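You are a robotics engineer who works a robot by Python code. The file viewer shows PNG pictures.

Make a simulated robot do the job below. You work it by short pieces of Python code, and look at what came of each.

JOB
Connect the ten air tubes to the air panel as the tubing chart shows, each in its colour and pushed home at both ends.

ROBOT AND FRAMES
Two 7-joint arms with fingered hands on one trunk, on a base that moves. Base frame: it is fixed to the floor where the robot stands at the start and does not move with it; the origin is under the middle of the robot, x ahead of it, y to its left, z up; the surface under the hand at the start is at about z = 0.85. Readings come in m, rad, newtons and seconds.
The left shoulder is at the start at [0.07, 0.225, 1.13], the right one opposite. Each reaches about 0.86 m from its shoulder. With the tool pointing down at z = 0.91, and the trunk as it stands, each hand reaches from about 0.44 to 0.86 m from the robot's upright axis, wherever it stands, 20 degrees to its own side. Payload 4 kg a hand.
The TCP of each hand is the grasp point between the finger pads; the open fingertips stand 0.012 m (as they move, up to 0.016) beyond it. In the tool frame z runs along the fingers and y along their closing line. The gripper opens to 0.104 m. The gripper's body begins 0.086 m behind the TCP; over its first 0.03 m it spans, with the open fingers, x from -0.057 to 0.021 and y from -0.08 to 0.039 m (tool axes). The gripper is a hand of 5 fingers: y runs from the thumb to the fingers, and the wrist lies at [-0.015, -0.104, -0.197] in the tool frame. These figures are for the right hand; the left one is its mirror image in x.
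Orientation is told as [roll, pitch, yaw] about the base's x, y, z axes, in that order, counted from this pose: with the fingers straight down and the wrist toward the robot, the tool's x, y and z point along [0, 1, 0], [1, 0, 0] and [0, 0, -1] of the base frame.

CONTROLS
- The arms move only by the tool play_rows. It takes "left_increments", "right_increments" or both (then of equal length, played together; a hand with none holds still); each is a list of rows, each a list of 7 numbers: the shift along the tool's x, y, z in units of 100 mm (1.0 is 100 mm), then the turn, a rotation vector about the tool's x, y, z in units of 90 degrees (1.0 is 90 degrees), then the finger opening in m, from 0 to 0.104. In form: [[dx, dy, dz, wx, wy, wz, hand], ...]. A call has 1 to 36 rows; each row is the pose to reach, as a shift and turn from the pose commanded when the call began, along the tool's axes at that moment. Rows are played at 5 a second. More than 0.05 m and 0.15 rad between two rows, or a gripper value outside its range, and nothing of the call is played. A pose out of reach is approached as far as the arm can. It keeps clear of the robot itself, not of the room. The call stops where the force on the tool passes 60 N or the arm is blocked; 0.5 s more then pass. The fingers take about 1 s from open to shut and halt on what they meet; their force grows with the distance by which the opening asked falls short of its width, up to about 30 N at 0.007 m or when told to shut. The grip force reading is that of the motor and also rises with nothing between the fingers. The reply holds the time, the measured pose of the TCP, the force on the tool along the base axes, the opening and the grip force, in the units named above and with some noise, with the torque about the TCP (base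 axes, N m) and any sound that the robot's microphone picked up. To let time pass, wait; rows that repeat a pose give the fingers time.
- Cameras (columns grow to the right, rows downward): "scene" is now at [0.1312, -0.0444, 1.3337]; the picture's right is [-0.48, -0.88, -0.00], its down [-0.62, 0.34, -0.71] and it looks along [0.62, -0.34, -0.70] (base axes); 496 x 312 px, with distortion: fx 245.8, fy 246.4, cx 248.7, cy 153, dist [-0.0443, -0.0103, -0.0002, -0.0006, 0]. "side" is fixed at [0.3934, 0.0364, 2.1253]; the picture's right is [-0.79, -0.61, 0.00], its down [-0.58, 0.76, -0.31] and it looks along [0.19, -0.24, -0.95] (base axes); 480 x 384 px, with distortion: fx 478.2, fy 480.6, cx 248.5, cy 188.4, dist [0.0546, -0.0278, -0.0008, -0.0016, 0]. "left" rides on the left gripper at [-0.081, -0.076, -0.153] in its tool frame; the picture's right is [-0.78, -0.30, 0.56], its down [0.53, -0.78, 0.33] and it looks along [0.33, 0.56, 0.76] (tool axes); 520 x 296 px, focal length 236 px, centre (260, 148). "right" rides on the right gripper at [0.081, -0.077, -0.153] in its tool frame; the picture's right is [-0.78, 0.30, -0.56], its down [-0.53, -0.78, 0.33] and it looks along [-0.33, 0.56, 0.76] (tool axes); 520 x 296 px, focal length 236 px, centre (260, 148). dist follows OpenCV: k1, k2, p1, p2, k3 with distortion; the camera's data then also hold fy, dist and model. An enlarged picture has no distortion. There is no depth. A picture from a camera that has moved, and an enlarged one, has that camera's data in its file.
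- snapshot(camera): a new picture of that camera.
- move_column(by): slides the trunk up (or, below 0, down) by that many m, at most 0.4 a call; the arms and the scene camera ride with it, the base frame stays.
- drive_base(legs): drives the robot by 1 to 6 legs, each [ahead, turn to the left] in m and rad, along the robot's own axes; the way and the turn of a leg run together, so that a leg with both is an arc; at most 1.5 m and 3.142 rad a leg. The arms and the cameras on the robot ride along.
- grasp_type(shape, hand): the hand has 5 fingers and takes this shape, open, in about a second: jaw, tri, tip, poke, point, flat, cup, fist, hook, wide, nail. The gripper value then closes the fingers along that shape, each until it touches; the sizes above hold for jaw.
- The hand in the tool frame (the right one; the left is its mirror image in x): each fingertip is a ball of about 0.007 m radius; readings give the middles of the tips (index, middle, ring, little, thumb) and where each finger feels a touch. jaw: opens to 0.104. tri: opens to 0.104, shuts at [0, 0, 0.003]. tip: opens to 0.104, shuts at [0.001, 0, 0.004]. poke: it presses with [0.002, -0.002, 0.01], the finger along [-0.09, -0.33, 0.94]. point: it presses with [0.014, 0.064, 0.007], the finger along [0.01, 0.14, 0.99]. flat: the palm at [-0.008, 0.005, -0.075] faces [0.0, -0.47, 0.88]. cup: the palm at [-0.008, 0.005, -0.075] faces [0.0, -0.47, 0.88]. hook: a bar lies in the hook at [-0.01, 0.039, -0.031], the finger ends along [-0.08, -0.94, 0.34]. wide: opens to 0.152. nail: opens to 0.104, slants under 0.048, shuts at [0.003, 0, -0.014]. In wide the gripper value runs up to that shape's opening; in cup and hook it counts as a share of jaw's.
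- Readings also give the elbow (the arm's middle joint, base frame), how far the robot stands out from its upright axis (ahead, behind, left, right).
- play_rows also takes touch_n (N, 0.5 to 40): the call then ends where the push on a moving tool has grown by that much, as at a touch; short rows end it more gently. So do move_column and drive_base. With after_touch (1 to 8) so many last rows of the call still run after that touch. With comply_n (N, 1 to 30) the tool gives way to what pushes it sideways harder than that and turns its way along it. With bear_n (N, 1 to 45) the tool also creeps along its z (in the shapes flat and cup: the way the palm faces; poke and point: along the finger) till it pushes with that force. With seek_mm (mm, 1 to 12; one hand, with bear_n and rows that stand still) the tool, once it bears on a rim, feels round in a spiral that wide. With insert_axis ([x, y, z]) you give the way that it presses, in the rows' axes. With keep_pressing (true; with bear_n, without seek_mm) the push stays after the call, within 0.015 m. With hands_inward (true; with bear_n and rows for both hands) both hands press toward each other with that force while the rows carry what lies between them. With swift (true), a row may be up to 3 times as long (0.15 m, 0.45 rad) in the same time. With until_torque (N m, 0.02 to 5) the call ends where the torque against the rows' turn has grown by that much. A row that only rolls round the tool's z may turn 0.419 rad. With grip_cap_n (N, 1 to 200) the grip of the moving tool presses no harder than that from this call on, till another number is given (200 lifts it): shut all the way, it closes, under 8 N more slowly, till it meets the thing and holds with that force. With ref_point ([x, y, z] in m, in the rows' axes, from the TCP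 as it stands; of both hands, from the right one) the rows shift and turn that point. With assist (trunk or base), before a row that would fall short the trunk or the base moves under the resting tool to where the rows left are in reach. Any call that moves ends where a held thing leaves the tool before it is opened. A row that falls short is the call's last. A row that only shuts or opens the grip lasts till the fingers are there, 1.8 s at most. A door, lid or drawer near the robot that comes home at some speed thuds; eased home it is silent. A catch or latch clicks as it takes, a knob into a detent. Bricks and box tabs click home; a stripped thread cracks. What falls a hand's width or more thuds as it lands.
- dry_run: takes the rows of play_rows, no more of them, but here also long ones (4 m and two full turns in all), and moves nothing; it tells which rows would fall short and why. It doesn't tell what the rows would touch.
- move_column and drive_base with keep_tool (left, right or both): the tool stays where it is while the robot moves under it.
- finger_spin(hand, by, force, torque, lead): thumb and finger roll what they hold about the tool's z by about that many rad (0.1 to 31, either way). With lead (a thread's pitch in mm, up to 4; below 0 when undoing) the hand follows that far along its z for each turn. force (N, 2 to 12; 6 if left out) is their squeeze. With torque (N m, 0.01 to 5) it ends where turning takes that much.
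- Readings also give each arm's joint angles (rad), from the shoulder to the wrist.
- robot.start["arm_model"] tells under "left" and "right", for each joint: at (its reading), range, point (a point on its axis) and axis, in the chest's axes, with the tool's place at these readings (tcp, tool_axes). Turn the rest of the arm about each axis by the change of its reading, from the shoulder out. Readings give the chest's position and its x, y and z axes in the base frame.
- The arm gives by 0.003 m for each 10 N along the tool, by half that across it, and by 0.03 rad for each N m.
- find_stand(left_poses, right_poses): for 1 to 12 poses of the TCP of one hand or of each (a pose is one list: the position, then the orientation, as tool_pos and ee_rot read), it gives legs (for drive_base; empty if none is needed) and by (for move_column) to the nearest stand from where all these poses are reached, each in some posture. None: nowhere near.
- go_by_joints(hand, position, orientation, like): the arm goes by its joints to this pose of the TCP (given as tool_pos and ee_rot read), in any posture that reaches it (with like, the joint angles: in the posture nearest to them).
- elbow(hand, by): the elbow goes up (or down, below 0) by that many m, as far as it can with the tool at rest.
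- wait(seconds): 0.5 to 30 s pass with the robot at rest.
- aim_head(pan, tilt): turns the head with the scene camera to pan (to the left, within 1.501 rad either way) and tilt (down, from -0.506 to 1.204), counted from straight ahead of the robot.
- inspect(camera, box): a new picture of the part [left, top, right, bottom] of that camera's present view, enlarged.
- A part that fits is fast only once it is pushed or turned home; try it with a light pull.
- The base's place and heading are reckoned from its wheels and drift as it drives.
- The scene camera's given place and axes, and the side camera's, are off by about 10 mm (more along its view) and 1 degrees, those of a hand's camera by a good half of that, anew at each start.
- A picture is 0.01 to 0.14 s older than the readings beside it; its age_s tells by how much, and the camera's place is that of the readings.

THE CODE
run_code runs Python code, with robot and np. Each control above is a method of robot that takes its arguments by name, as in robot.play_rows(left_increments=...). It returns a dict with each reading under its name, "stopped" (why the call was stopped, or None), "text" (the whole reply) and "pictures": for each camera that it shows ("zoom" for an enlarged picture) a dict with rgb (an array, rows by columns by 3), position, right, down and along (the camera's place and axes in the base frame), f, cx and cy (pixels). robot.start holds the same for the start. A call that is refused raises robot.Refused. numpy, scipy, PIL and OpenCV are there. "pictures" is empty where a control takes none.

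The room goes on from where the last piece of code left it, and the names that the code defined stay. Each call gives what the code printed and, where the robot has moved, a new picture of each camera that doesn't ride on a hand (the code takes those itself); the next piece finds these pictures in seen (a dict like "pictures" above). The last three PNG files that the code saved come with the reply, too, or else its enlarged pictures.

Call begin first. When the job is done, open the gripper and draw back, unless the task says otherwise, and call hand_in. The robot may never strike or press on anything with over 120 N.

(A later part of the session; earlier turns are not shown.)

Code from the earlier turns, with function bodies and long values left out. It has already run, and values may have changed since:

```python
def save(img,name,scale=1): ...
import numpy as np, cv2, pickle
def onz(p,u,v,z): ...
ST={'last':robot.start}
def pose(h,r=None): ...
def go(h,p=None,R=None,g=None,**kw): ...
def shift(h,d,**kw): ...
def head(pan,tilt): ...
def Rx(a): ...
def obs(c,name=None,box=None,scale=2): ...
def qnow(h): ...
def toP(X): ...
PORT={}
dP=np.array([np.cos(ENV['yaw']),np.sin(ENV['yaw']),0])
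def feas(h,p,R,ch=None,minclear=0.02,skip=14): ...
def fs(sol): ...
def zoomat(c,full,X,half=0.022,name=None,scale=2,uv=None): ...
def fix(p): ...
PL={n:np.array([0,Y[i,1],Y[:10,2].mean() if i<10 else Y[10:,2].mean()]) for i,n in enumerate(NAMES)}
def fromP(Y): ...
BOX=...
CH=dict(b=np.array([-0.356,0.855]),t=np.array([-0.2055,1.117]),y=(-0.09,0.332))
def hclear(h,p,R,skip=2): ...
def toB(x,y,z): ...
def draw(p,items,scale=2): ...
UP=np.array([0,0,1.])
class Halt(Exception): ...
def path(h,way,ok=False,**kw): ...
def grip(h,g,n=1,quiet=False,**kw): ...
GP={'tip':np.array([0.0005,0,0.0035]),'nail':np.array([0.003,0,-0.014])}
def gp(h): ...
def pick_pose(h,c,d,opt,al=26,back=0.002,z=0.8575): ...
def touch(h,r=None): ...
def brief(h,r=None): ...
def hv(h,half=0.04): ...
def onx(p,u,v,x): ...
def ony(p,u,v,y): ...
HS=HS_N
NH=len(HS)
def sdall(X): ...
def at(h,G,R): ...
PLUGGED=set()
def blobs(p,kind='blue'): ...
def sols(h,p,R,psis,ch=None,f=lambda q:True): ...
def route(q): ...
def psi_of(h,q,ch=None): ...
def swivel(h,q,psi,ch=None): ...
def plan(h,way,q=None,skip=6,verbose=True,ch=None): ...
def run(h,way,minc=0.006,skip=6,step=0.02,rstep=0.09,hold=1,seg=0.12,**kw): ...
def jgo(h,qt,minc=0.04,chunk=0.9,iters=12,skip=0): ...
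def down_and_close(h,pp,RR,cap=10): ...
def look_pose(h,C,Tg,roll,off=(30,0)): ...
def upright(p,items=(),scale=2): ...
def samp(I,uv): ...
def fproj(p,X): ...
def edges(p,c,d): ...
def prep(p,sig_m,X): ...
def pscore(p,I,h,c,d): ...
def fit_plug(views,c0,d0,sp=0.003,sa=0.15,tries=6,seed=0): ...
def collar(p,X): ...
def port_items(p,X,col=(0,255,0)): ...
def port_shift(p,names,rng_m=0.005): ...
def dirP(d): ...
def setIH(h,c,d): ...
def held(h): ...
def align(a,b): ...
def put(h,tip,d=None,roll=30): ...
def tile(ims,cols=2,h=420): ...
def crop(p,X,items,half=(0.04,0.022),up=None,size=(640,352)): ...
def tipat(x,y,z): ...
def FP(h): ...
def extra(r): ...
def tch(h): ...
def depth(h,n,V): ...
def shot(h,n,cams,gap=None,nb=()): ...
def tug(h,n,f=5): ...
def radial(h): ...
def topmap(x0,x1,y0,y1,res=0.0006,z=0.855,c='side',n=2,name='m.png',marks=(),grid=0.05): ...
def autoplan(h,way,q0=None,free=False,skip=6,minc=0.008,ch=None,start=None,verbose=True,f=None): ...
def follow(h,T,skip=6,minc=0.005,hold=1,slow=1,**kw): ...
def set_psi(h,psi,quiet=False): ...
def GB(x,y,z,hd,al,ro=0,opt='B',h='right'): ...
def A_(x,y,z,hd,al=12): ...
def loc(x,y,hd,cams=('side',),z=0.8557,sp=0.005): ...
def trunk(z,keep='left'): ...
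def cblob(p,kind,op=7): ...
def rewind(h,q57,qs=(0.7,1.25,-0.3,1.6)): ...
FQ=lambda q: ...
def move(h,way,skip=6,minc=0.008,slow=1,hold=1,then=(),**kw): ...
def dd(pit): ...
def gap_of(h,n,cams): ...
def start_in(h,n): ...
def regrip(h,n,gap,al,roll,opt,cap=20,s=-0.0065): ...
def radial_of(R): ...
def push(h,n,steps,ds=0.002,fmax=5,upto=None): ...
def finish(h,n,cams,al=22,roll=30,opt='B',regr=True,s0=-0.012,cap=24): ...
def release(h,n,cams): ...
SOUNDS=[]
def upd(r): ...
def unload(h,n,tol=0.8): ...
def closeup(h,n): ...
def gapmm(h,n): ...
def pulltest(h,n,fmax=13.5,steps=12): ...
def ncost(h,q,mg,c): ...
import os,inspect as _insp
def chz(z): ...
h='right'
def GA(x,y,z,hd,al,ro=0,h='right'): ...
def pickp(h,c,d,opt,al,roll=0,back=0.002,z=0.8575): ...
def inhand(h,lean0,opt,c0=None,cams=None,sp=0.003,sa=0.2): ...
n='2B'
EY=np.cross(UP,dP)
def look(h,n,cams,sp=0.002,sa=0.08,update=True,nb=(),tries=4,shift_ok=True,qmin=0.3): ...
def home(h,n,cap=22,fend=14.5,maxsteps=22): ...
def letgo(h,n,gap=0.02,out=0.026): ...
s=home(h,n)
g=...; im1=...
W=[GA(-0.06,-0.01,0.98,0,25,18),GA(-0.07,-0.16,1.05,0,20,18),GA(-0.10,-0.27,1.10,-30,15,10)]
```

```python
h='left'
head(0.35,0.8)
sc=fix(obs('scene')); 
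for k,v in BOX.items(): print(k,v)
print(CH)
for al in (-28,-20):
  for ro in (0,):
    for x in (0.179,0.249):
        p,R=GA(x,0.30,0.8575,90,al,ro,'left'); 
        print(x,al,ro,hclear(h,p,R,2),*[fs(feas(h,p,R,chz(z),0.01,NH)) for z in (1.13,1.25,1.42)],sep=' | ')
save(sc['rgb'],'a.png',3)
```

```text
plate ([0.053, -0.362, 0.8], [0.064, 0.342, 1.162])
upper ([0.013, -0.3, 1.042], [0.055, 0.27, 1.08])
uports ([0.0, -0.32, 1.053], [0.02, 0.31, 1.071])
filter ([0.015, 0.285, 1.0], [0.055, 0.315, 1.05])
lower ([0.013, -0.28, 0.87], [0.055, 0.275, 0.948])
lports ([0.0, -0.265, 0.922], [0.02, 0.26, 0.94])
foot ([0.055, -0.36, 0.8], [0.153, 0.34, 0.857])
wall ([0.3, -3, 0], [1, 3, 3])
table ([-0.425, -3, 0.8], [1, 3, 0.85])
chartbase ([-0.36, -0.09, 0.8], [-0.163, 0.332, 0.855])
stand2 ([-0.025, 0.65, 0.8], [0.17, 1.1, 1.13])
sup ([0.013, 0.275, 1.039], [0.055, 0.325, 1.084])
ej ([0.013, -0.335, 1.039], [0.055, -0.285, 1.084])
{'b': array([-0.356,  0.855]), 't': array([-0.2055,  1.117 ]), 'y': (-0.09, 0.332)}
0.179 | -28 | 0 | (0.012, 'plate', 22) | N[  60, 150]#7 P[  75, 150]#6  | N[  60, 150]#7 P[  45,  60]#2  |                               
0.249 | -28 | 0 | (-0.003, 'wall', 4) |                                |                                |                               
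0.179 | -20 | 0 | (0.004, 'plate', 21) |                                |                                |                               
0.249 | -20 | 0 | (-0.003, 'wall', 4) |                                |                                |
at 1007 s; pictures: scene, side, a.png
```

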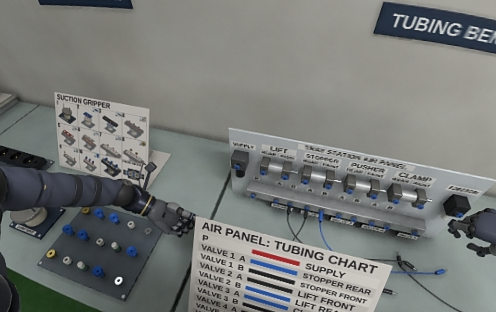

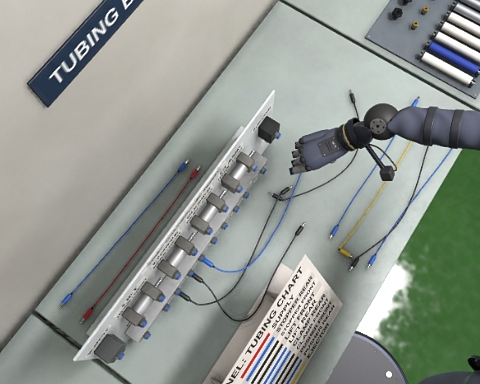

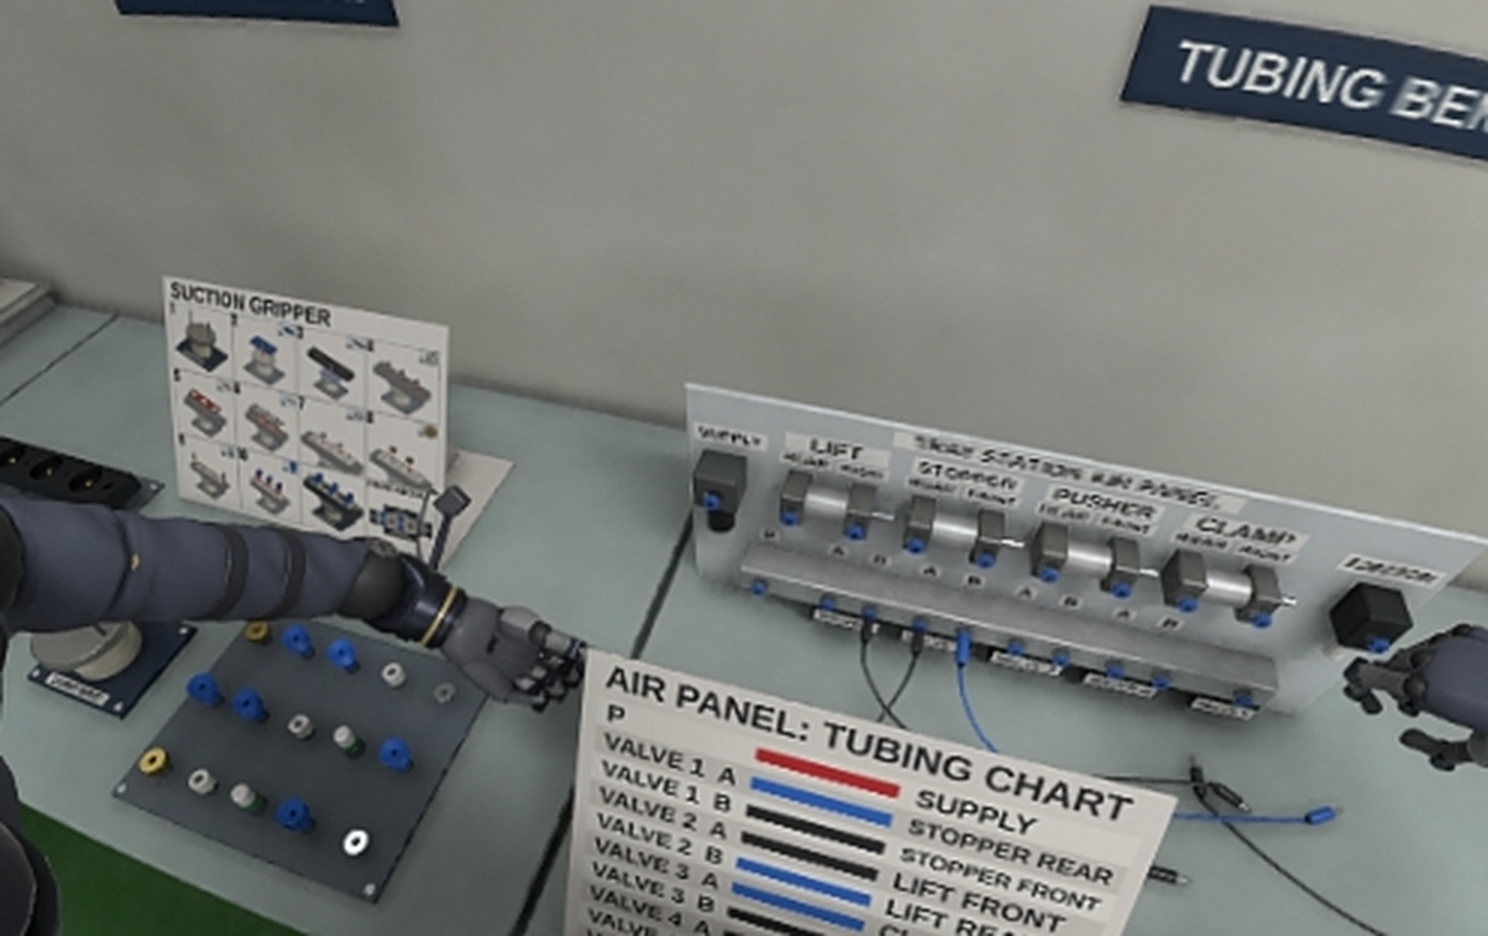

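```python
for nm,uv in dict(b1=(490,690),b2=(375,902),b3=(113,795),b4=(248,620),st1=(514,463),st2=(430,575),gap=(640,650),wall=(600,410)).items(): print(nm,toP(onz(sc,uv[0]/3,uv[1]/3,0.855))[0])
HS_N=HS.copy()
HS_T=HS_N.copy()
HS_T[:15]=[[0,0.012,0.003,.007],[0,-0.012,0.003,.007],[0,0.022,-0.02,.009],[0,-0.026,-0.02,.011],[0.003,0.03,-0.045,.011],[0.003,-0.038,-0.045,.015],[0.004,0.028,-0.065,.012],[0.006,0.022,-0.085,.015],[0.004,-0.04,-0.078,.02],
  [-0.009,0.002,-0.033,.007],[-0.009,0.029,-0.035,.009],[-0.026,0.002,-0.040,.007],[-0.026,0.027,-0.040,.009],[-0.04,0.0,-0.05,.007],[-0.042,0.02,-0.05,.009]]
print(ST['last']['left_shape'],ST['last']['left_fingertips'],ST['last']['right_fingertips'])
HS=HS_T
BOX['gusset']=([0.055,0.28,0.85],[0.11,0.30,1.0]); BOX['gusset2']=([0.055,0.28,0.85],[0.15,0.30,0.9])
res_=[]
for z in (1.05,1.13,1.22):
  for hd in (90,100,110,120):
    for al in (-25,-33,-40):
      for ro in (0,10,20):
        p,R=GA(0.249,0.30,0.858,hd,al,ro,'left'); hc=hclear(h,p,R,2)
        if hc[0]<0.004: continue
        S=[s for s in feas(h,p,R,chz(z),0.005,NH) if 30<=s[0]<=135 and FQ(s[1])]
        if S:
            b=max(S,key=lambda s:min(s[3][0],0.03)*10+min(s[2],0.4)); res_.append((min(hc[0],b[3][0]),z,hd,al,ro,hc,b[0],b[1].round(2),round(b[2],2),b[3]))
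res_.sort(key=lambda t:-t[0])
for r_ in res_[:14]: print(r_)
```

```text
b1 [-0.1556  0.5119  0.855 ]
b2 [-0.3764  0.5117  0.855 ]
b3 [-0.3771  0.8302  0.855 ]
b4 [-0.1594  0.836   0.855 ]
st1 [0.1645 0.6504 0.855 ]
st2 [-0.0388  0.6597  0.855 ]
gap [-0.0633  0.3709  0.855 ]
wall [0.302  0.5775 0.855 ]
tip [[0.0001, 0.0175, 0.003], [0.0093, -0.0028, -0.0465], [0.0248, -0.0071, -0.0555], [0.0366, -0.0089, -0.0622], [-0.0003, -0.0186, 0.0026]] [[0.0033, 0.018, -0.0125], [-0.0089, -0.0048, -0.0464], [-0.0254, -0.0074, -0.055], [-0.0365, -0.0089, -0.0619], [0.0033, -0.0183, -0.0153]]
(0.013, 1.05, 90, -25, 10, (0.013, 'table', 3), np.int64(90), array([ 1.51,  0.41, -1.56,  0.5 ,  1.92, -0.65,  0.09]), np.float64(0.47), (0.02, 'chart', 36))
(0.013, 1.05, 110, -40, 0, (0.013, 'table', 14), np.int64(75), array([ 1.58,  0.48, -1.85,  0.67,  1.97, -0.51,  0.72]), np.float64(0.64), (0.022, 'plate', 24))
(0.013, 1.13, 110, -40, 0, (0.013, 'table', 14), np.int64(75), array([ 1.42,  0.4 , -1.82,  0.52,  2.12, -0.42,  0.51]), np.float64(0.49), (0.02, 'plate', 25))
(0.012, 1.05, 90, -33, 10, (0.012, 'table', 3), np.int64(90), array([ 1.48,  0.38, -1.55,  0.38,  2.22, -0.68, -0.13]), np.float64(0.34), (0.013, 'chart', 36))
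(0.012, 1.05, 100, -33, 10, (0.012, 'table', 3), np.int64(90), array([ 1.48,  0.51, -1.55,  0.71,  1.72, -0.52,  0.49]), np.float64(0.67), (0.023, 'plate', 24))
(0.012, 1.13, 100, -33, 10, (0.012, 'table', 3), np.int64(75), array([ 1.42,  0.42, -1.82,  0.56,  2.21, -0.35,  0.17]), np.float64(0.52), (0.021, 'plate', 24))
(0.01, 1.05, 100, -40, 10, (0.01, 'table', 3), np.int64(75), array([ 1.54,  0.51, -1.84,  0.67,  2.35, -0.4 ,  0.16]), np.float64(0.51), (0.04, 'plate', 24))
(0.01, 1.13, 100, -40, 10, (0.01, 'table', 3), np.int64(90), array([ 1.32,  0.42, -1.52,  0.48,  2.27, -0.42, -0.06]), np.float64(0.44), (0.028, 'chart', 36))
(0.008, 1.05, 110, -40, 10, (0.008, 'gusset', 22), np.int64(75), array([ 1.57,  0.56, -1.86,  0.87,  1.54, -0.31,  1.07]), np.float64(0.71), (0.015, 'plate', 24))
(0.008, 1.13, 110, -40, 10, (0.008, 'gusset', 22), np.int64(75), array([ 1.41,  0.5 , -1.82,  0.74,  1.63, -0.2 ,  0.92]), np.float64(0.71), (0.013, 'plate', 24))
(0.008, 1.22, 110, -40, 10, (0.008, 'gusset', 22), np.int64(90), array([ 1.18,  0.28, -1.51,  0.29,  2.38, -0.23, -0.14]), np.float64(0.26), (0.008, 'chart', 35))
(0.007, 1.05, 110, -33, 0, (0.016, 'table', 3), np.int64(90), array([ 1.52,  0.44, -1.56,  0.63,  1.58, -0.69,  0.79]), np.float64(0.59), (0.007, 'plate', 25))
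(0.005, 1.05, 90, -40, 20, (0.005, 'table', 3), np.int64(60), array([ 1.56,  0.46, -2.11,  0.55,  0.19,  0.48,  2.39]), np.float64(0.46), (0.036, 'chart', 36))
at 1007 s; pictures: none, as the robot has not moved
```

```python
BOX['board2']=([-0.38,0.51,0.8],[-0.155,0.836,0.885])
p,R=pose(h)
run(h,[(p+EY*0.06+UP*0.05,R),(p+EY*0.10+UP*0.22+dP*0.03,R)],skip=0,minc=0.015)
PK=lambda x,y,z,hd=100,al=-35,ro=8: GA(x,y,z,hd,al,ro,'left')
W=[GA(-0.05,0.45,1.18,90,0,0,'left'),PK(0.02,0.45,1.10)]
T=autoplan(h,W,skip=0,f=FQ)
T2=autoplan(h,W+[PK(0.12,0.42,0.98),PK(0.22,0.36,0.92),PK(0.249,0.30,0.89),PK(0.249,0.30,0.858)],skip=2,f=FQ,ch=chz(1.1),free=True)
```

```text
t=1011.0 left p=[0.4532 0.3797 1.1985] e=[-1.675  1.398 -0.066] F=[0.2 0.2 0.8] gap=0.0218 gf=0.0
   q [ 1.274  1.452 -1.653  1.429 -0.532  1.248 -2.021] psi 74 (0.119, 'stand2', 7)
   plan 26 rows cost 3.0 min margin 0.30 min arm clear 0.153 psi [74, 75, 75, 75, 82, 82, 82, 82, 82, 82, 82, 82, 82] 
     q0 [ 1.27  1.45 -1.65  1.43 -0.53  1.25 -2.02] q1 [ 0.82  1.27 -1.22  1.58 -1.68  0.24 -2.51]
   plan 23 rows cost 4.0 min margin 0.32 min arm clear 0.028 psi [90, 90, 90, 90, 82, 82, 82, 82, 82, 82, 82, 82] 
     q0 [ 2.62  1.06 -2.07  1.62  1.72 -1.44  0.56] q1 [ 1.43  0.44 -1.68  0.57  2.08 -0.45  0.24]
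at 1011 s; pictures: scene, side
```

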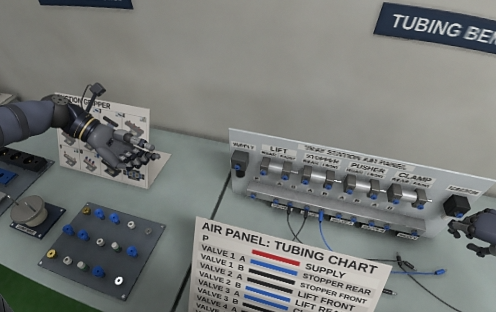

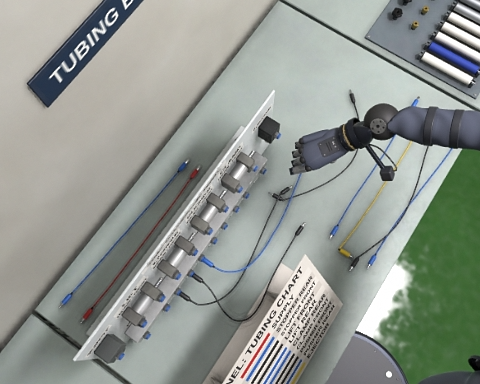

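```python
rewind('left',(1.5,-0.9,0.4))
print(qnow(h),FQ(qnow(h)))
def fixq(h):
    """bring the shoulder back under its singular angle"""
    for ps in (90,100,110,120):
        if FQ(qnow(h)): break
        set_psi(h,ps)
fixq(h)
T=autoplan(h,[PK(0.0,0.45,1.12)],skip=0,f=FQ)
```

```text
jgo -> [ 1.316  1.422 -1.121  1.607  0.061  0.489 -2.463] psi 100 [0.5914 0.3723 1.5645]
   jgo -> [ 1.234  1.41  -1.023  1.595  1.463  0.532  0.424] psi 101 [0.6135 0.4549 1.6194]
   jgo -> [ 1.302  1.421 -1.096  1.593  1.482 -0.894  0.419] psi 100 [0.5899 0.4784 1.3321]
[ 1.302  1.421 -1.096  1.593  1.482 -0.894  0.419] True
   plan 9 rows cost 1.9 min margin 0.81 min arm clear 0.177 psi [105, 105, 105, 105, 97, 97, 97, 97, 97] 
     q0 [ 1.03  1.38 -0.77  1.59  1.43 -0.95  0.41] q1 [ 0.27  1.19 -0.5   1.67  1.32 -0.44  0.6 ]
at 1043 s; pictures: scene, side
```

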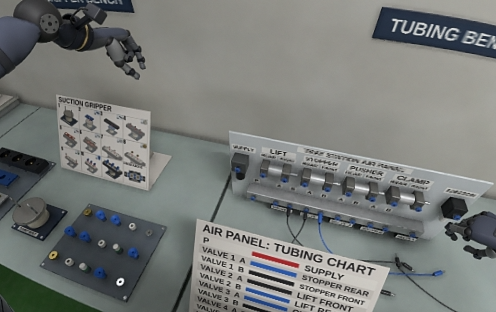

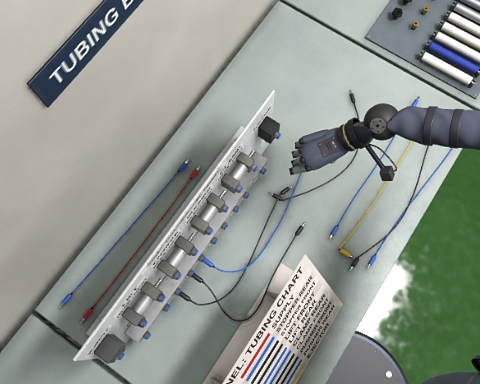

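```python
move(h,[PK(0.08,0.44,1.15)],skip=0)
trunk(1.26,'both'); fixq('left')
print(qnow('left'),qnow('right'),pose('right')[0])
trunk(1.10,'both'); fixq('left')
print(qnow('left'),qnow('right'),pose('right')[0])
APP=[PK(0.16,0.42,1.0),PK(0.22,0.36,0.93)]; FIN=[PK(0.249,0.30,0.89),PK(0.249,0.30,0.858)]
T=autoplan(h,APP+FIN,skip=2,f=FQ)
l=fix(obs('left'))
def boxitems(k,col=(255,0,0)):
    lo,hi=[np.array(v,float) for v in BOX[k]]; lo=np.maximum(lo,[-1,-1,0.85]); hi=np.minimum(hi,[0.4,1,1.3]); it=[]
    for a in range(3):
        b,c_=[i for i in range(3) if i!=a]
        for u in (lo[b],hi[b]):
            for v in (lo[c_],hi[c_]):
                P=np.zeros((8,3)); P[:,a]=np.linspace(lo[a],hi[a],8); P[:,b]=u; P[:,c_]=v; it.append((fromP(P),col))
    return it
save(l['rgb'],'a.png',3)
```

```text
plan 9 rows cost 1.4 min margin 0.30 min arm clear 0.163 psi [100, 97, 97, 97, 97, 97, 97, 97, 97] 
     q0 [ 1.3   1.42 -1.1   1.59  1.48 -0.89  0.42] q1 [ 0.83  1.1  -0.98  1.42  1.47 -0.48  0.52]
t=1045.7 left p=[0.6511 0.3668 1.1519] e=[-0.608 -0.142  0.243] F=[ 0.7  0.1 -0.5] gap=0.0218 gf=0.1
   q [ 1.    1.14 -1.24  1.42  1.54 -0.39  0.55] psi 90 (0.088, 'plate', 1)
   trunk 1.2629 None (0.088, 'plate', 1) (0.087, 'uports', 12)
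[ 1.304  1.206 -1.136  1.531  1.524 -0.78   0.688] [ 1.381  1.417 -1.361  1.768  2.039 -0.871 -1.016] [ 0.5292 -0.3547  1.0877]
   trunk 1.101 None (0.089, 'plate', 1) (0.086, 'uports', 12)
[ 1.635  1.07  -1.045  1.354  1.538 -1.175  0.681] [ 1.667  1.307 -1.189  1.642  2.018 -1.274 -0.792] [ 0.5295 -0.3545  1.0876]
   plan 16 rows cost 4.1 min margin 0.53 min arm clear 0.028 psi [112, 105, 97, 90, 82, 82, 82, 82, 82, 82, 82, 82, 82, 82, 82, 82] 
     q0 [ 1.72  1.09 -1.17  1.35  1.59 -1.13  0.68] q1 [ 1.43  0.44 -1.68  0.57  2.08 -0.45  0.24]
at 1052 s; pictures: scene, side, a.png
```

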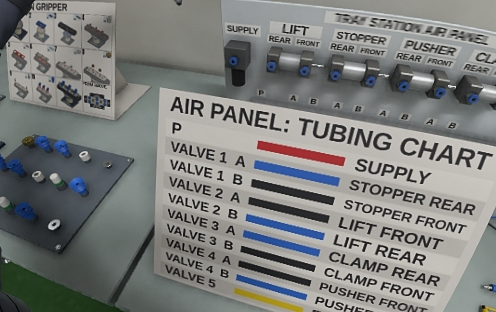

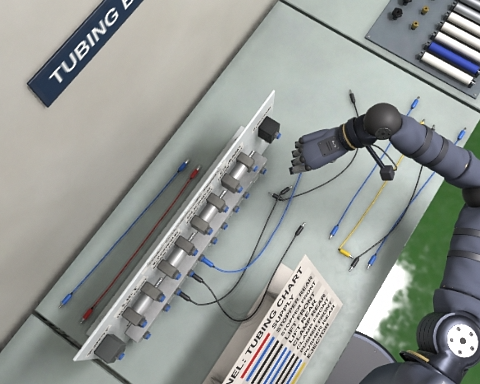

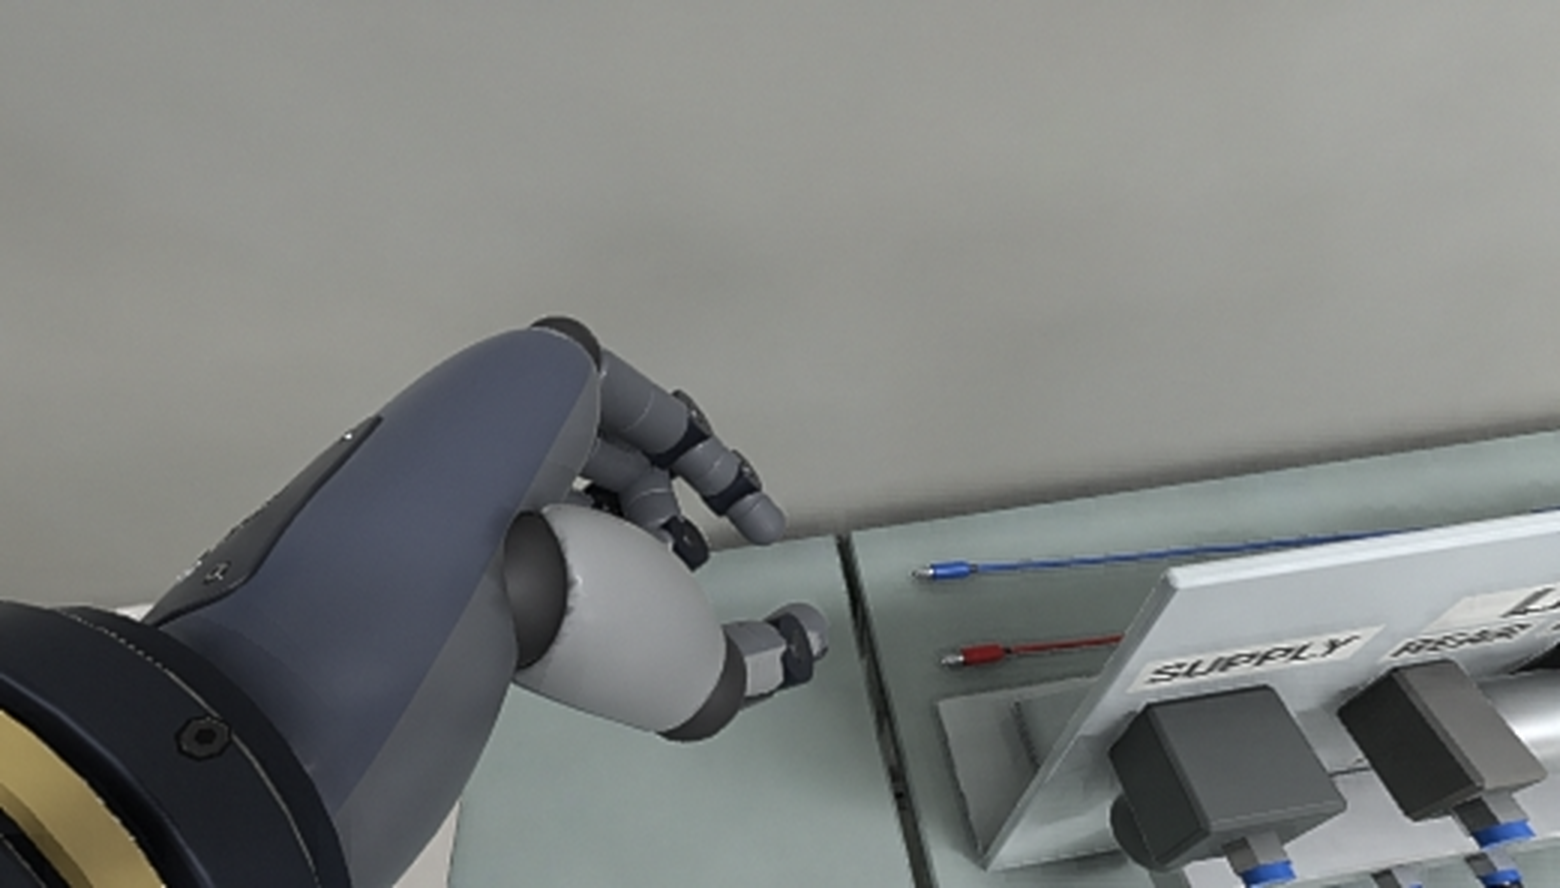

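```python
c,d,i1=loc(0.249,0.302,88,cams=('side',))
c2,d2,i2=loc(0.249,0.302,88,cams=('left',))
cR,dR,i3=loc(0.179,0.300,90,cams=('side',))
cb=(c+c2)/2 if np.linalg.norm(c-c2)<0.006 else c
Y=toP(cb)[0]
grip(h,0.026,n=2,quiet=True)
move(h,APP+[PK(Y[0],Y[1],0.885)],skip=2,then=[PK(Y[0],Y[1],0.858)],slow=1.5)
c3,d3,i4=loc(Y[0],Y[1],88,cams=('left',))
save(tile(i1+i2+i4+[fix(obs('left'))['rgb']]),'a.png')
```

```text
plug at [0.2476 0.3016 0.8557] heading 83.9 score 0.64
   plug at [0.2471 0.3001 0.8557] heading 85.5 score 0.70
   plug at [0.1783 0.3001 0.8557] heading 89.5 score 0.81
   plan 15 rows cost 3.1 min margin 0.55 min arm clear 0.029 psi [112, 105, 97, 90, 82, 82, 82, 82, 82, 82, 82, 82, 82, 82, 82] 
     q0 [ 1.71  1.09 -1.17  1.36  1.59 -1.13  0.68] q1 [ 1.43  0.46 -1.68  0.59  2.06 -0.45  0.26]
t=1058.1 left p=[0.8281 0.2422 0.8869] e=[-0.607 -0.129  0.241] F=[0.3 0.8 0.6] gap=0.027 gf=0.1
   q [ 1.46  0.48 -1.6   0.62  1.91 -0.52  0.35] psi 87 (0.024, 'wall', 4)
   plug at [0.2499 0.2941 0.8557] heading 79.8 score 0.34
at 1058 s; pictures: scene, side, a.png
```

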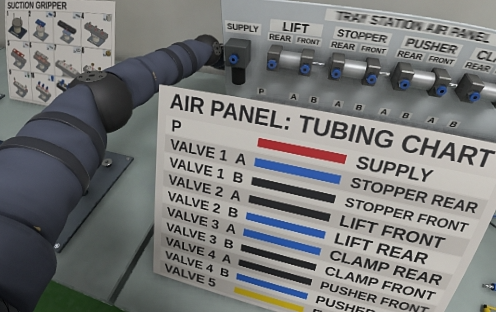

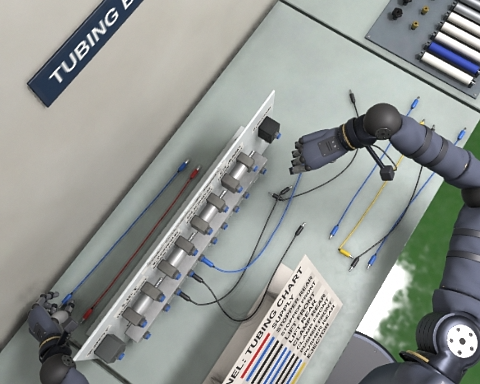

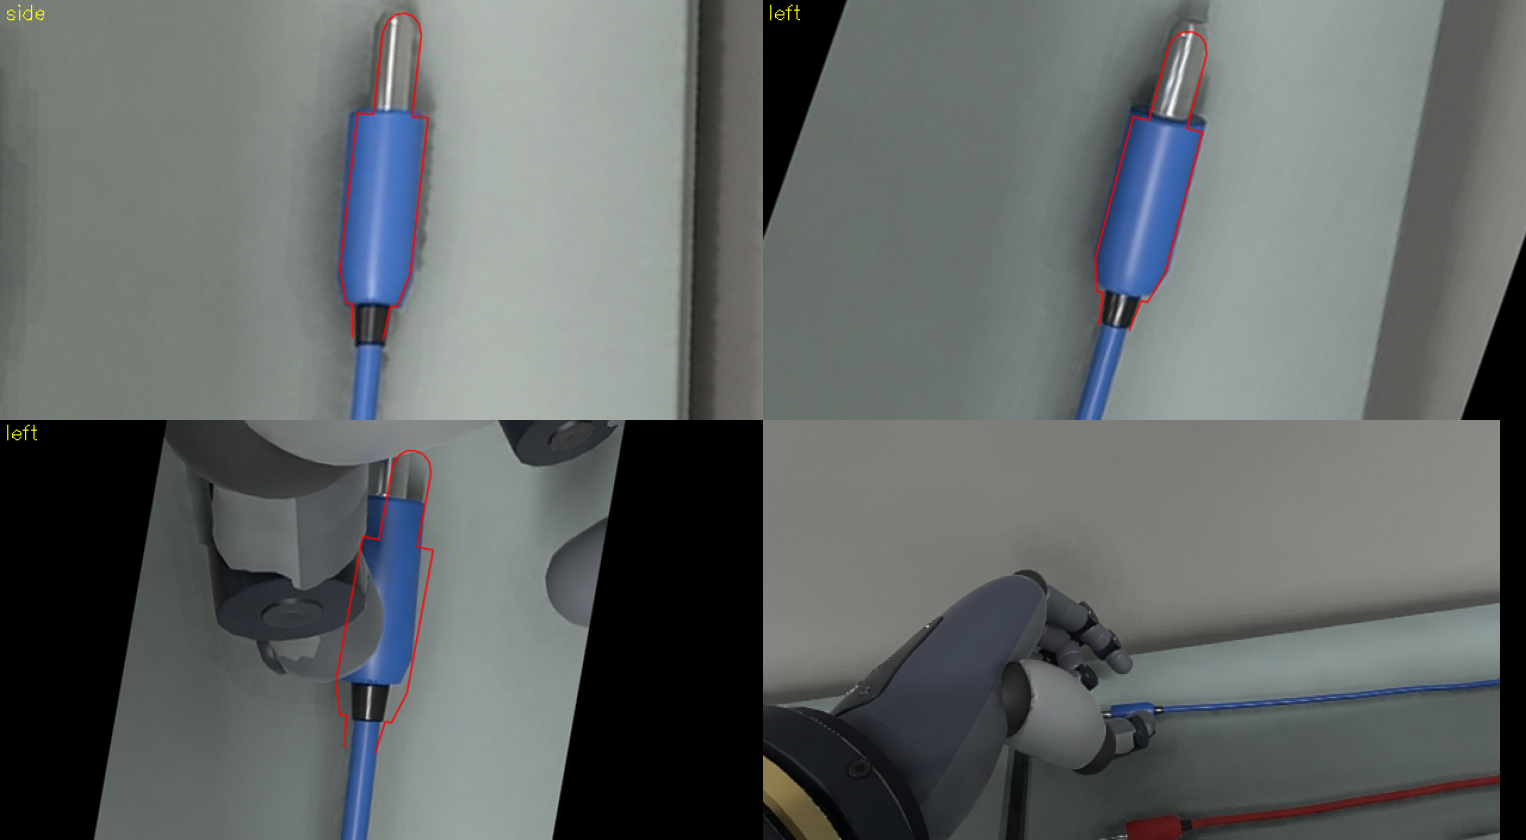

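```python
pp,RR=PK(0.2475,0.300,0.8585,98,-35,6)
go(h,pp+UP*0.012,RR,step=0.006,hold=2,quiet=True)
r=go(h,pp-UP*0.006,RR,step=0.001,touch_n=2.0)
print(toP(pose(h)[0]+pose(h)[1]@gp(h)))
i0=draw(hv(h,0.035),[],1)
grip(h,0.0,n=10,grip_cap_n=5)
i1=draw(hv(h,0.035),[],1)
shift(h,UP*0.005+EY*0.01,step=0.004,hold=3)
i2=draw(hv(h,0.035),[],1)
save(tile([i0,i1,i2]),'a.png')
```

```text
t=1062.1 left p=[0.8285 0.238  0.865 ] e=[-0.619 -0.109  0.207] F=[ 0.  -0.1  1. ] gap=0.0274 gf=0.1
   left_touch: [-, -, -, -, [0.0064, -0.0222, 0.0111]]
   stopped in row 11 (left hand): the force on the tool changed by as much as was asked; the commanded pose now lies on the row's line, as far along as the tool got
[[0.2476 0.2983 0.8625]]
t=1065.7 left p=[0.8291 0.2388 0.8664] e=[-0.619 -0.113  0.204] F=[-0.6 -1.1  2.1] gap=0.003 gf=5.3
   left_touch: [[0.0008, 0.0048, 0.0059], -, -, -, [0.0006, -0.0016, 0.0071]]
t=1067.2 left p=[0.8295 0.2475 0.8689] e=[-0.617 -0.112  0.208] F=[ 0.3 -0.5  0. ] gap=0.0004 gf=5.5
   stopped in row 6 (left hand): the held thing left the tool; the commanded pose is now the measured one
Traceback (most recent call last):
  File "code139", line 8, in <module>
    shift(h,UP*0.005+EY*0.01,step=0.004,hold=3)
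    ~~~~~^^^^^^^^^^^^^^^^^^^^^^^^^^^^^^^^^^^^^^
  File "code31", line 6, in path
    if r['stopped'] and not ok and 'touch_n' not in kw: raise Halt(r['stopped'])
                                                        ^^^^^^^^^^^^^^^^^^^^^^^^
Halt: stopped in row 6 (left hand): the held thing left the tool; the commanded pose is now the measured one
at 1067 s; pictures: scene, side, 1526_zoom.png, 1529_zoom.png
```

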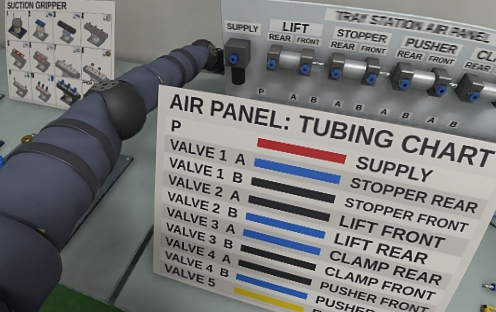

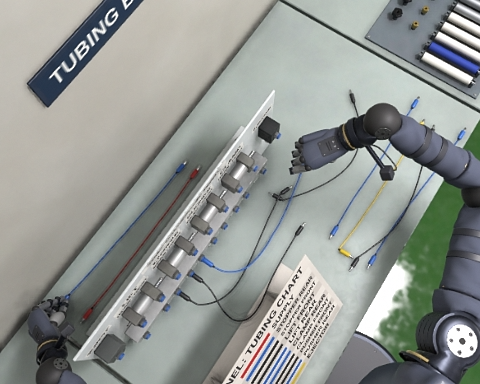

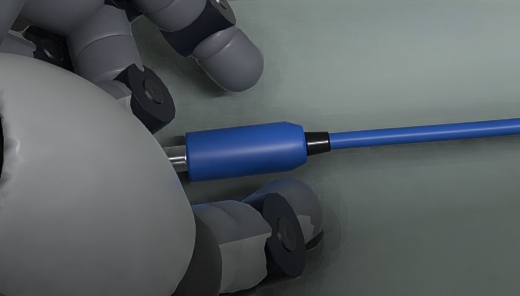

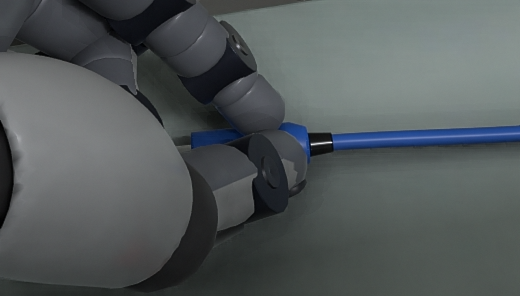

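```python
shift(h,UP*0.03,step=0.008,hold=2,quiet=True)
c,d,i1=loc(0.2475,0.305,88,cams=('side',)); Y=toP(c)[0]
HS=HS_N; GPk=GP['tip'].copy(); GP['tip']=GP['nail']
res_=[]
for z in (1.03,1.1):
  for hd in (90,100,110,120):
    for al in (-20,-25,-30,-34):
      for ro in (0,4,8):
        p,R=GA(Y[0],Y[1],0.8578,hd,al,ro,'left'); H=HS.copy(); H[:,0]*=-1; H[[0,2,4],1]+=0.004; S=toP(p+H[:,:3]@R.T); wall=0.30-(S[:,0]+H[:,3]).max(); tab=(S[2:,2]-H[2:,3]).min()-0.85
        hc=hclear(h,p,R,15)
        if hc[0]<0.004 or tab<-0.0005: continue
        S=[s for s in feas(h,p,R,chz(z),0.004,NH) if 30<=s[0]<=135 and FQ(s[1]) and s[1][5]<0.2]
        if S:
            b=max(S,key=lambda s:min(s[3][0],0.03)*10+min(s[2],0.4)); res_.append((round(wall,4),round(tab,4),z,hd,al,ro,hc,int(b[0]),b[1].round(2),b[3]))
GP['tip']=GPk
res_.sort(key=lambda t:-t[0])
for r_ in res_[:14]: print(r_)
l=fix(obs('left')); s=fix(obs('side'))
save(tile(i1+[l['rgb'],zoomat('side',s,toB(0.3,0.3,0.85),0.08)['rgb']],h=500),'a.png')
```

```text
plug at [0.2517 0.3065 0.8557] heading 101.8 score 0.57
(np.float64(-0.0025), np.float64(0.0023), 1.03, 110, -34, 4, (0.017, 'plate', 21), 75, array([ 1.59,  0.43, -1.85,  0.64,  1.79, -0.52,  0.8 ]), (0.006, 'plate', 24))
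(np.float64(-0.004), np.float64(0.0032), 1.03, 110, -34, 0, (0.025, 'table', 15), 90, array([ 1.52,  0.39, -1.56,  0.52,  1.66, -0.68,  0.7 ]), (0.007, 'plate', 25))
(np.float64(-0.0048), np.float64(-0.0004), 1.03, 100, -34, 8, (0.019, 'gusset', 22), 75, array([ 1.56,  0.42, -1.84,  0.53,  2.2 , -0.51,  0.26]), (0.023, 'chart', 36))
(np.float64(-0.005), np.float64(-0.0002), 1.03, 100, -30, 8, (0.021, 'gusset', 22), 90, array([ 1.51,  0.41, -1.56,  0.54,  1.77, -0.6 ,  0.4 ]), (0.016, 'plate', 25))
(np.float64(-0.0067), np.float64(0.0023), 1.03, 100, -34, 4, (0.024, 'wall', 16), 90, array([ 1.51,  0.35, -1.56,  0.37,  1.99, -0.68,  0.23]), (0.005, 'chart', 36))
at 1069 s; pictures: scene, side, a.png
```

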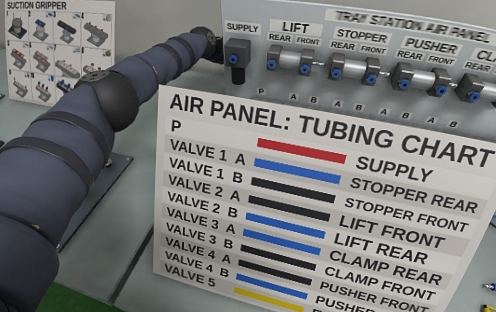

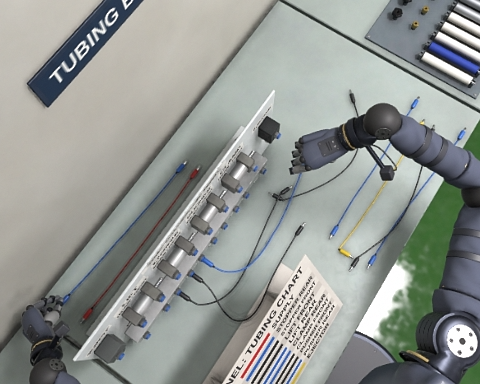

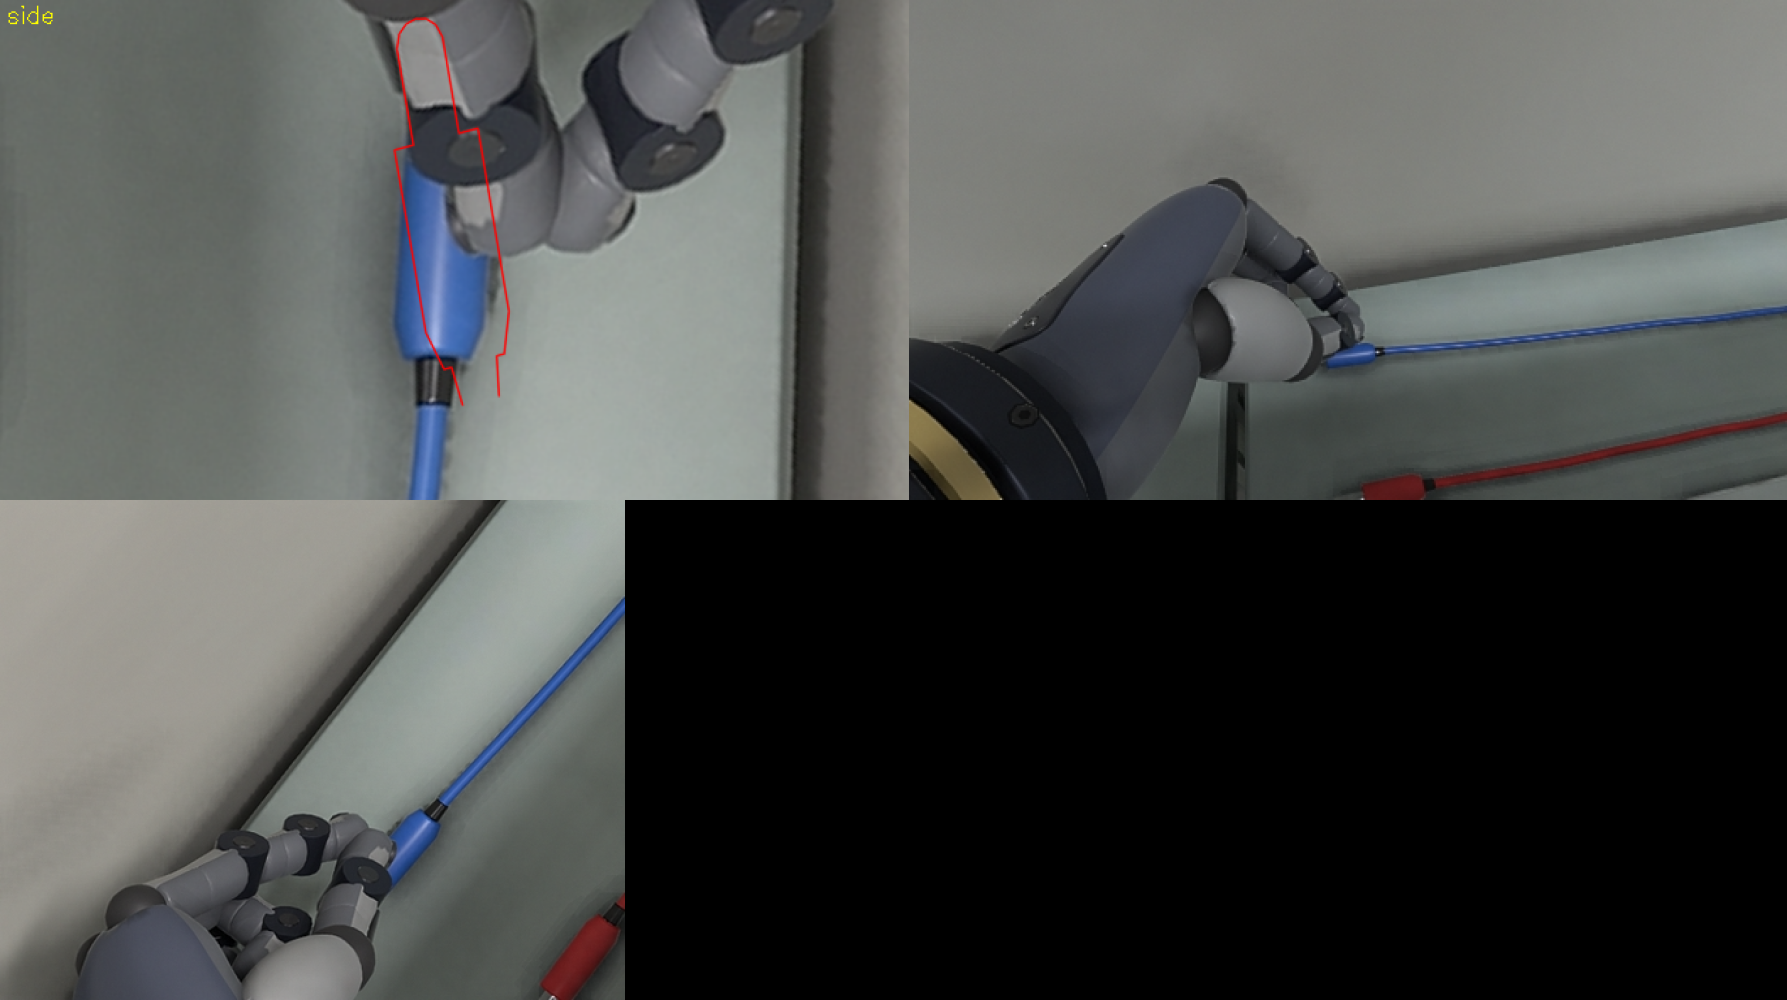

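```python
HS=HS_T
grip(h,0.024,n=4,quiet=True)
pp,RR=PK(0.2475,0.306,0.8585,95,-32,0)
print(hclear(h,pp,RR,2)); 
run(h,[(pp+UP*0.012,RR)],skip=2,step=0.008,minc=0.004,touch_n=3)
r=go(h,pp-UP*0.006,RR,step=0.001,touch_n=2.0)
print(toP(pose(h)[0]+pose(h)[1]@gp(h)))
ax=[float(x) for x in pose(h)[1].T@(-UP)]
grip(h,0.0,n=10,grip_cap_n=4,bear_n=2,insert_axis=ax)
i1=draw(hv(h,0.035),[],1)
p,R=pose(h); ax=[float(x) for x in R.T@(-UP)]
r=go(h,p-dP*0.014+EY*0.036,R,step=0.004,hold=2,bear_n=2,insert_axis=ax,ok=True)
i2=draw(hv(h,0.035),[],1)
grip(h,0.024,n=4,quiet=True); shift(h,UP*0.03+EY*0.02,step=0.01,hold=2,quiet=True)
save(tile([i1,i2,fix(obs('left'))['rgb'],zoomat('side',s,toB(0.23,0.33,0.85),0.06)['rgb']]),'a.png')
```

```text
(0.014, 'wall', 4)
Traceback (most recent call last):
  File "code141", line 5, in <module>
    run(h,[(pp+UP*0.012,RR)],skip=2,step=0.008,minc=0.004,touch_n=3)
    ~~~^^^^^^^^^^^^^^^^^^^^^^^^^^^^^^^^^^^^^^^^^^^^^^^^^^^^^^^^^^^^^
Halt: model: err 0.0103 clearance (-0.037, 'chart', 36) q [ 1.47  0.17 -1.38  0.08  2.04 -0.85 -0.12]
at 1070 s; pictures: scene, side
```

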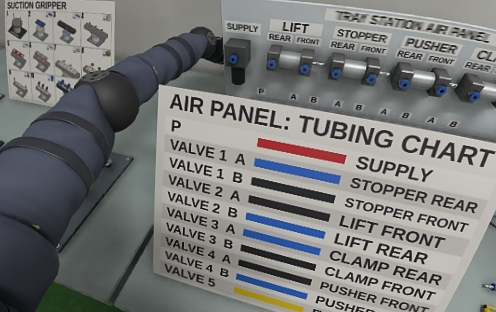

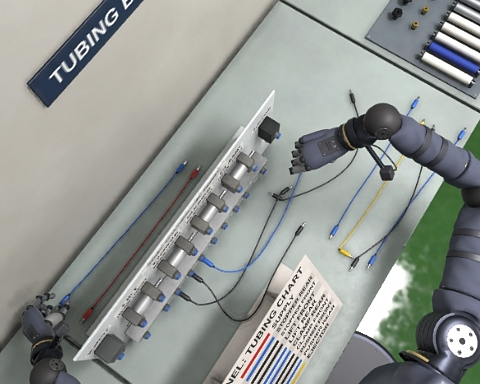

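```python
pp,RR=PK(0.2475,0.306,0.8585,103,-35,4)
print(hclear(h,pp,RR,2)); print(plan(h,[(pp+UP*0.012,RR),(pp,RR),(pp-dP*0.014+EY*0.036,RR)],skip=2))
run(h,[(pp+UP*0.012,RR)],skip=2,step=0.008,minc=0.004,touch_n=3)
r=go(h,pp-UP*0.006,RR,step=0.001,touch_n=2.0)
print(toP(pose(h)[0]+pose(h)[1]@gp(h)))
ax=[float(x) for x in pose(h)[1].T@(-UP)]
grip(h,0.0,n=10,grip_cap_n=4,bear_n=2,insert_axis=ax)
i1=draw(hv(h,0.035),[],1)
p,R=pose(h); ax=[float(x) for x in R.T@(-UP)]
r=go(h,p-dP*0.014+EY*0.036,R,step=0.004,hold=2,bear_n=2,insert_axis=ax,ok=True)
i2=draw(hv(h,0.035),[],1)
grip(h,0.024,n=4,quiet=True); shift(h,UP*0.03+EY*0.02,step=0.01,hold=2,quiet=True)
save(tile([i1,i2,fix(obs('left'))['rgb'],zoomat('side',s,toB(0.23,0.33,0.85),0.06)['rgb']]),'a.png')
```

```text
(0.015, 'table', 3)
  err 0.0000 (0.021, 'wall', 4) [ 1.45  0.44 -1.58  0.55  1.88 -0.56  0.41] psi 88
  err 0.0000 (0.015, 'table', 3) [ 1.42  0.42 -1.57  0.52  1.89 -0.55  0.38] psi 89
  err 0.0000 (0.015, 'table', 3) [ 1.42  0.54 -1.57  0.65  1.89 -0.55  0.38] psi 88
(0.015, 4.3447473530305644e-05, array([ 1.4187,  0.544 , -1.5667,  0.6452,  1.8903, -0.5453,  0.38  ]))
t=1071.6 left p=[0.8278 0.2449 0.8733] e=[-0.606 -0.076  0.293] F=[-0.4  0.6 -0.7] gap=0.0241 gf=0.0
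   q [ 1.443  0.454 -1.58   0.583  1.848 -0.55   0.44 ] psi 88 (0.023, 'wall', 4)
t=1074.5 left p=[0.8265 0.2457 0.8645] e=[-0.614 -0.068  0.295] F=[-0.1 -0.7  0.8] gap=0.0246 gf=0.1
   left_touch: [-, -, -, -, [0.0044, -0.0219, 0.0122]]
   stopped in row 12 (left hand): the force on the tool changed by as much as was asked; the commanded pose now lies on the row's line, as far along as the tool got
[[0.2463 0.3062 0.8619]]
t=1078.0 left p=[0.8273 0.2457 0.8658] e=[-0.614 -0.07   0.295] F=[ 0.5 -0.1  2.9] gap=0.0012 gf=4.1
   left_touch: [[0.0013, 0.0056, 0.0063], -, -, -, [0.0018, -0.002, 0.0073]]
t=1080.6 left p=[0.8117 0.2802 0.8666] e=[-0.614 -0.07   0.295] F=[ 0.4 -0.8  2.9] gap=0.0 gf=4.3
   left_touch: [[0.0018, 0.0053, 0.0099], -, -, -, [0.0015, -0.0006, 0.0068]]
at 1084 s; pictures: scene, side, a.png
```

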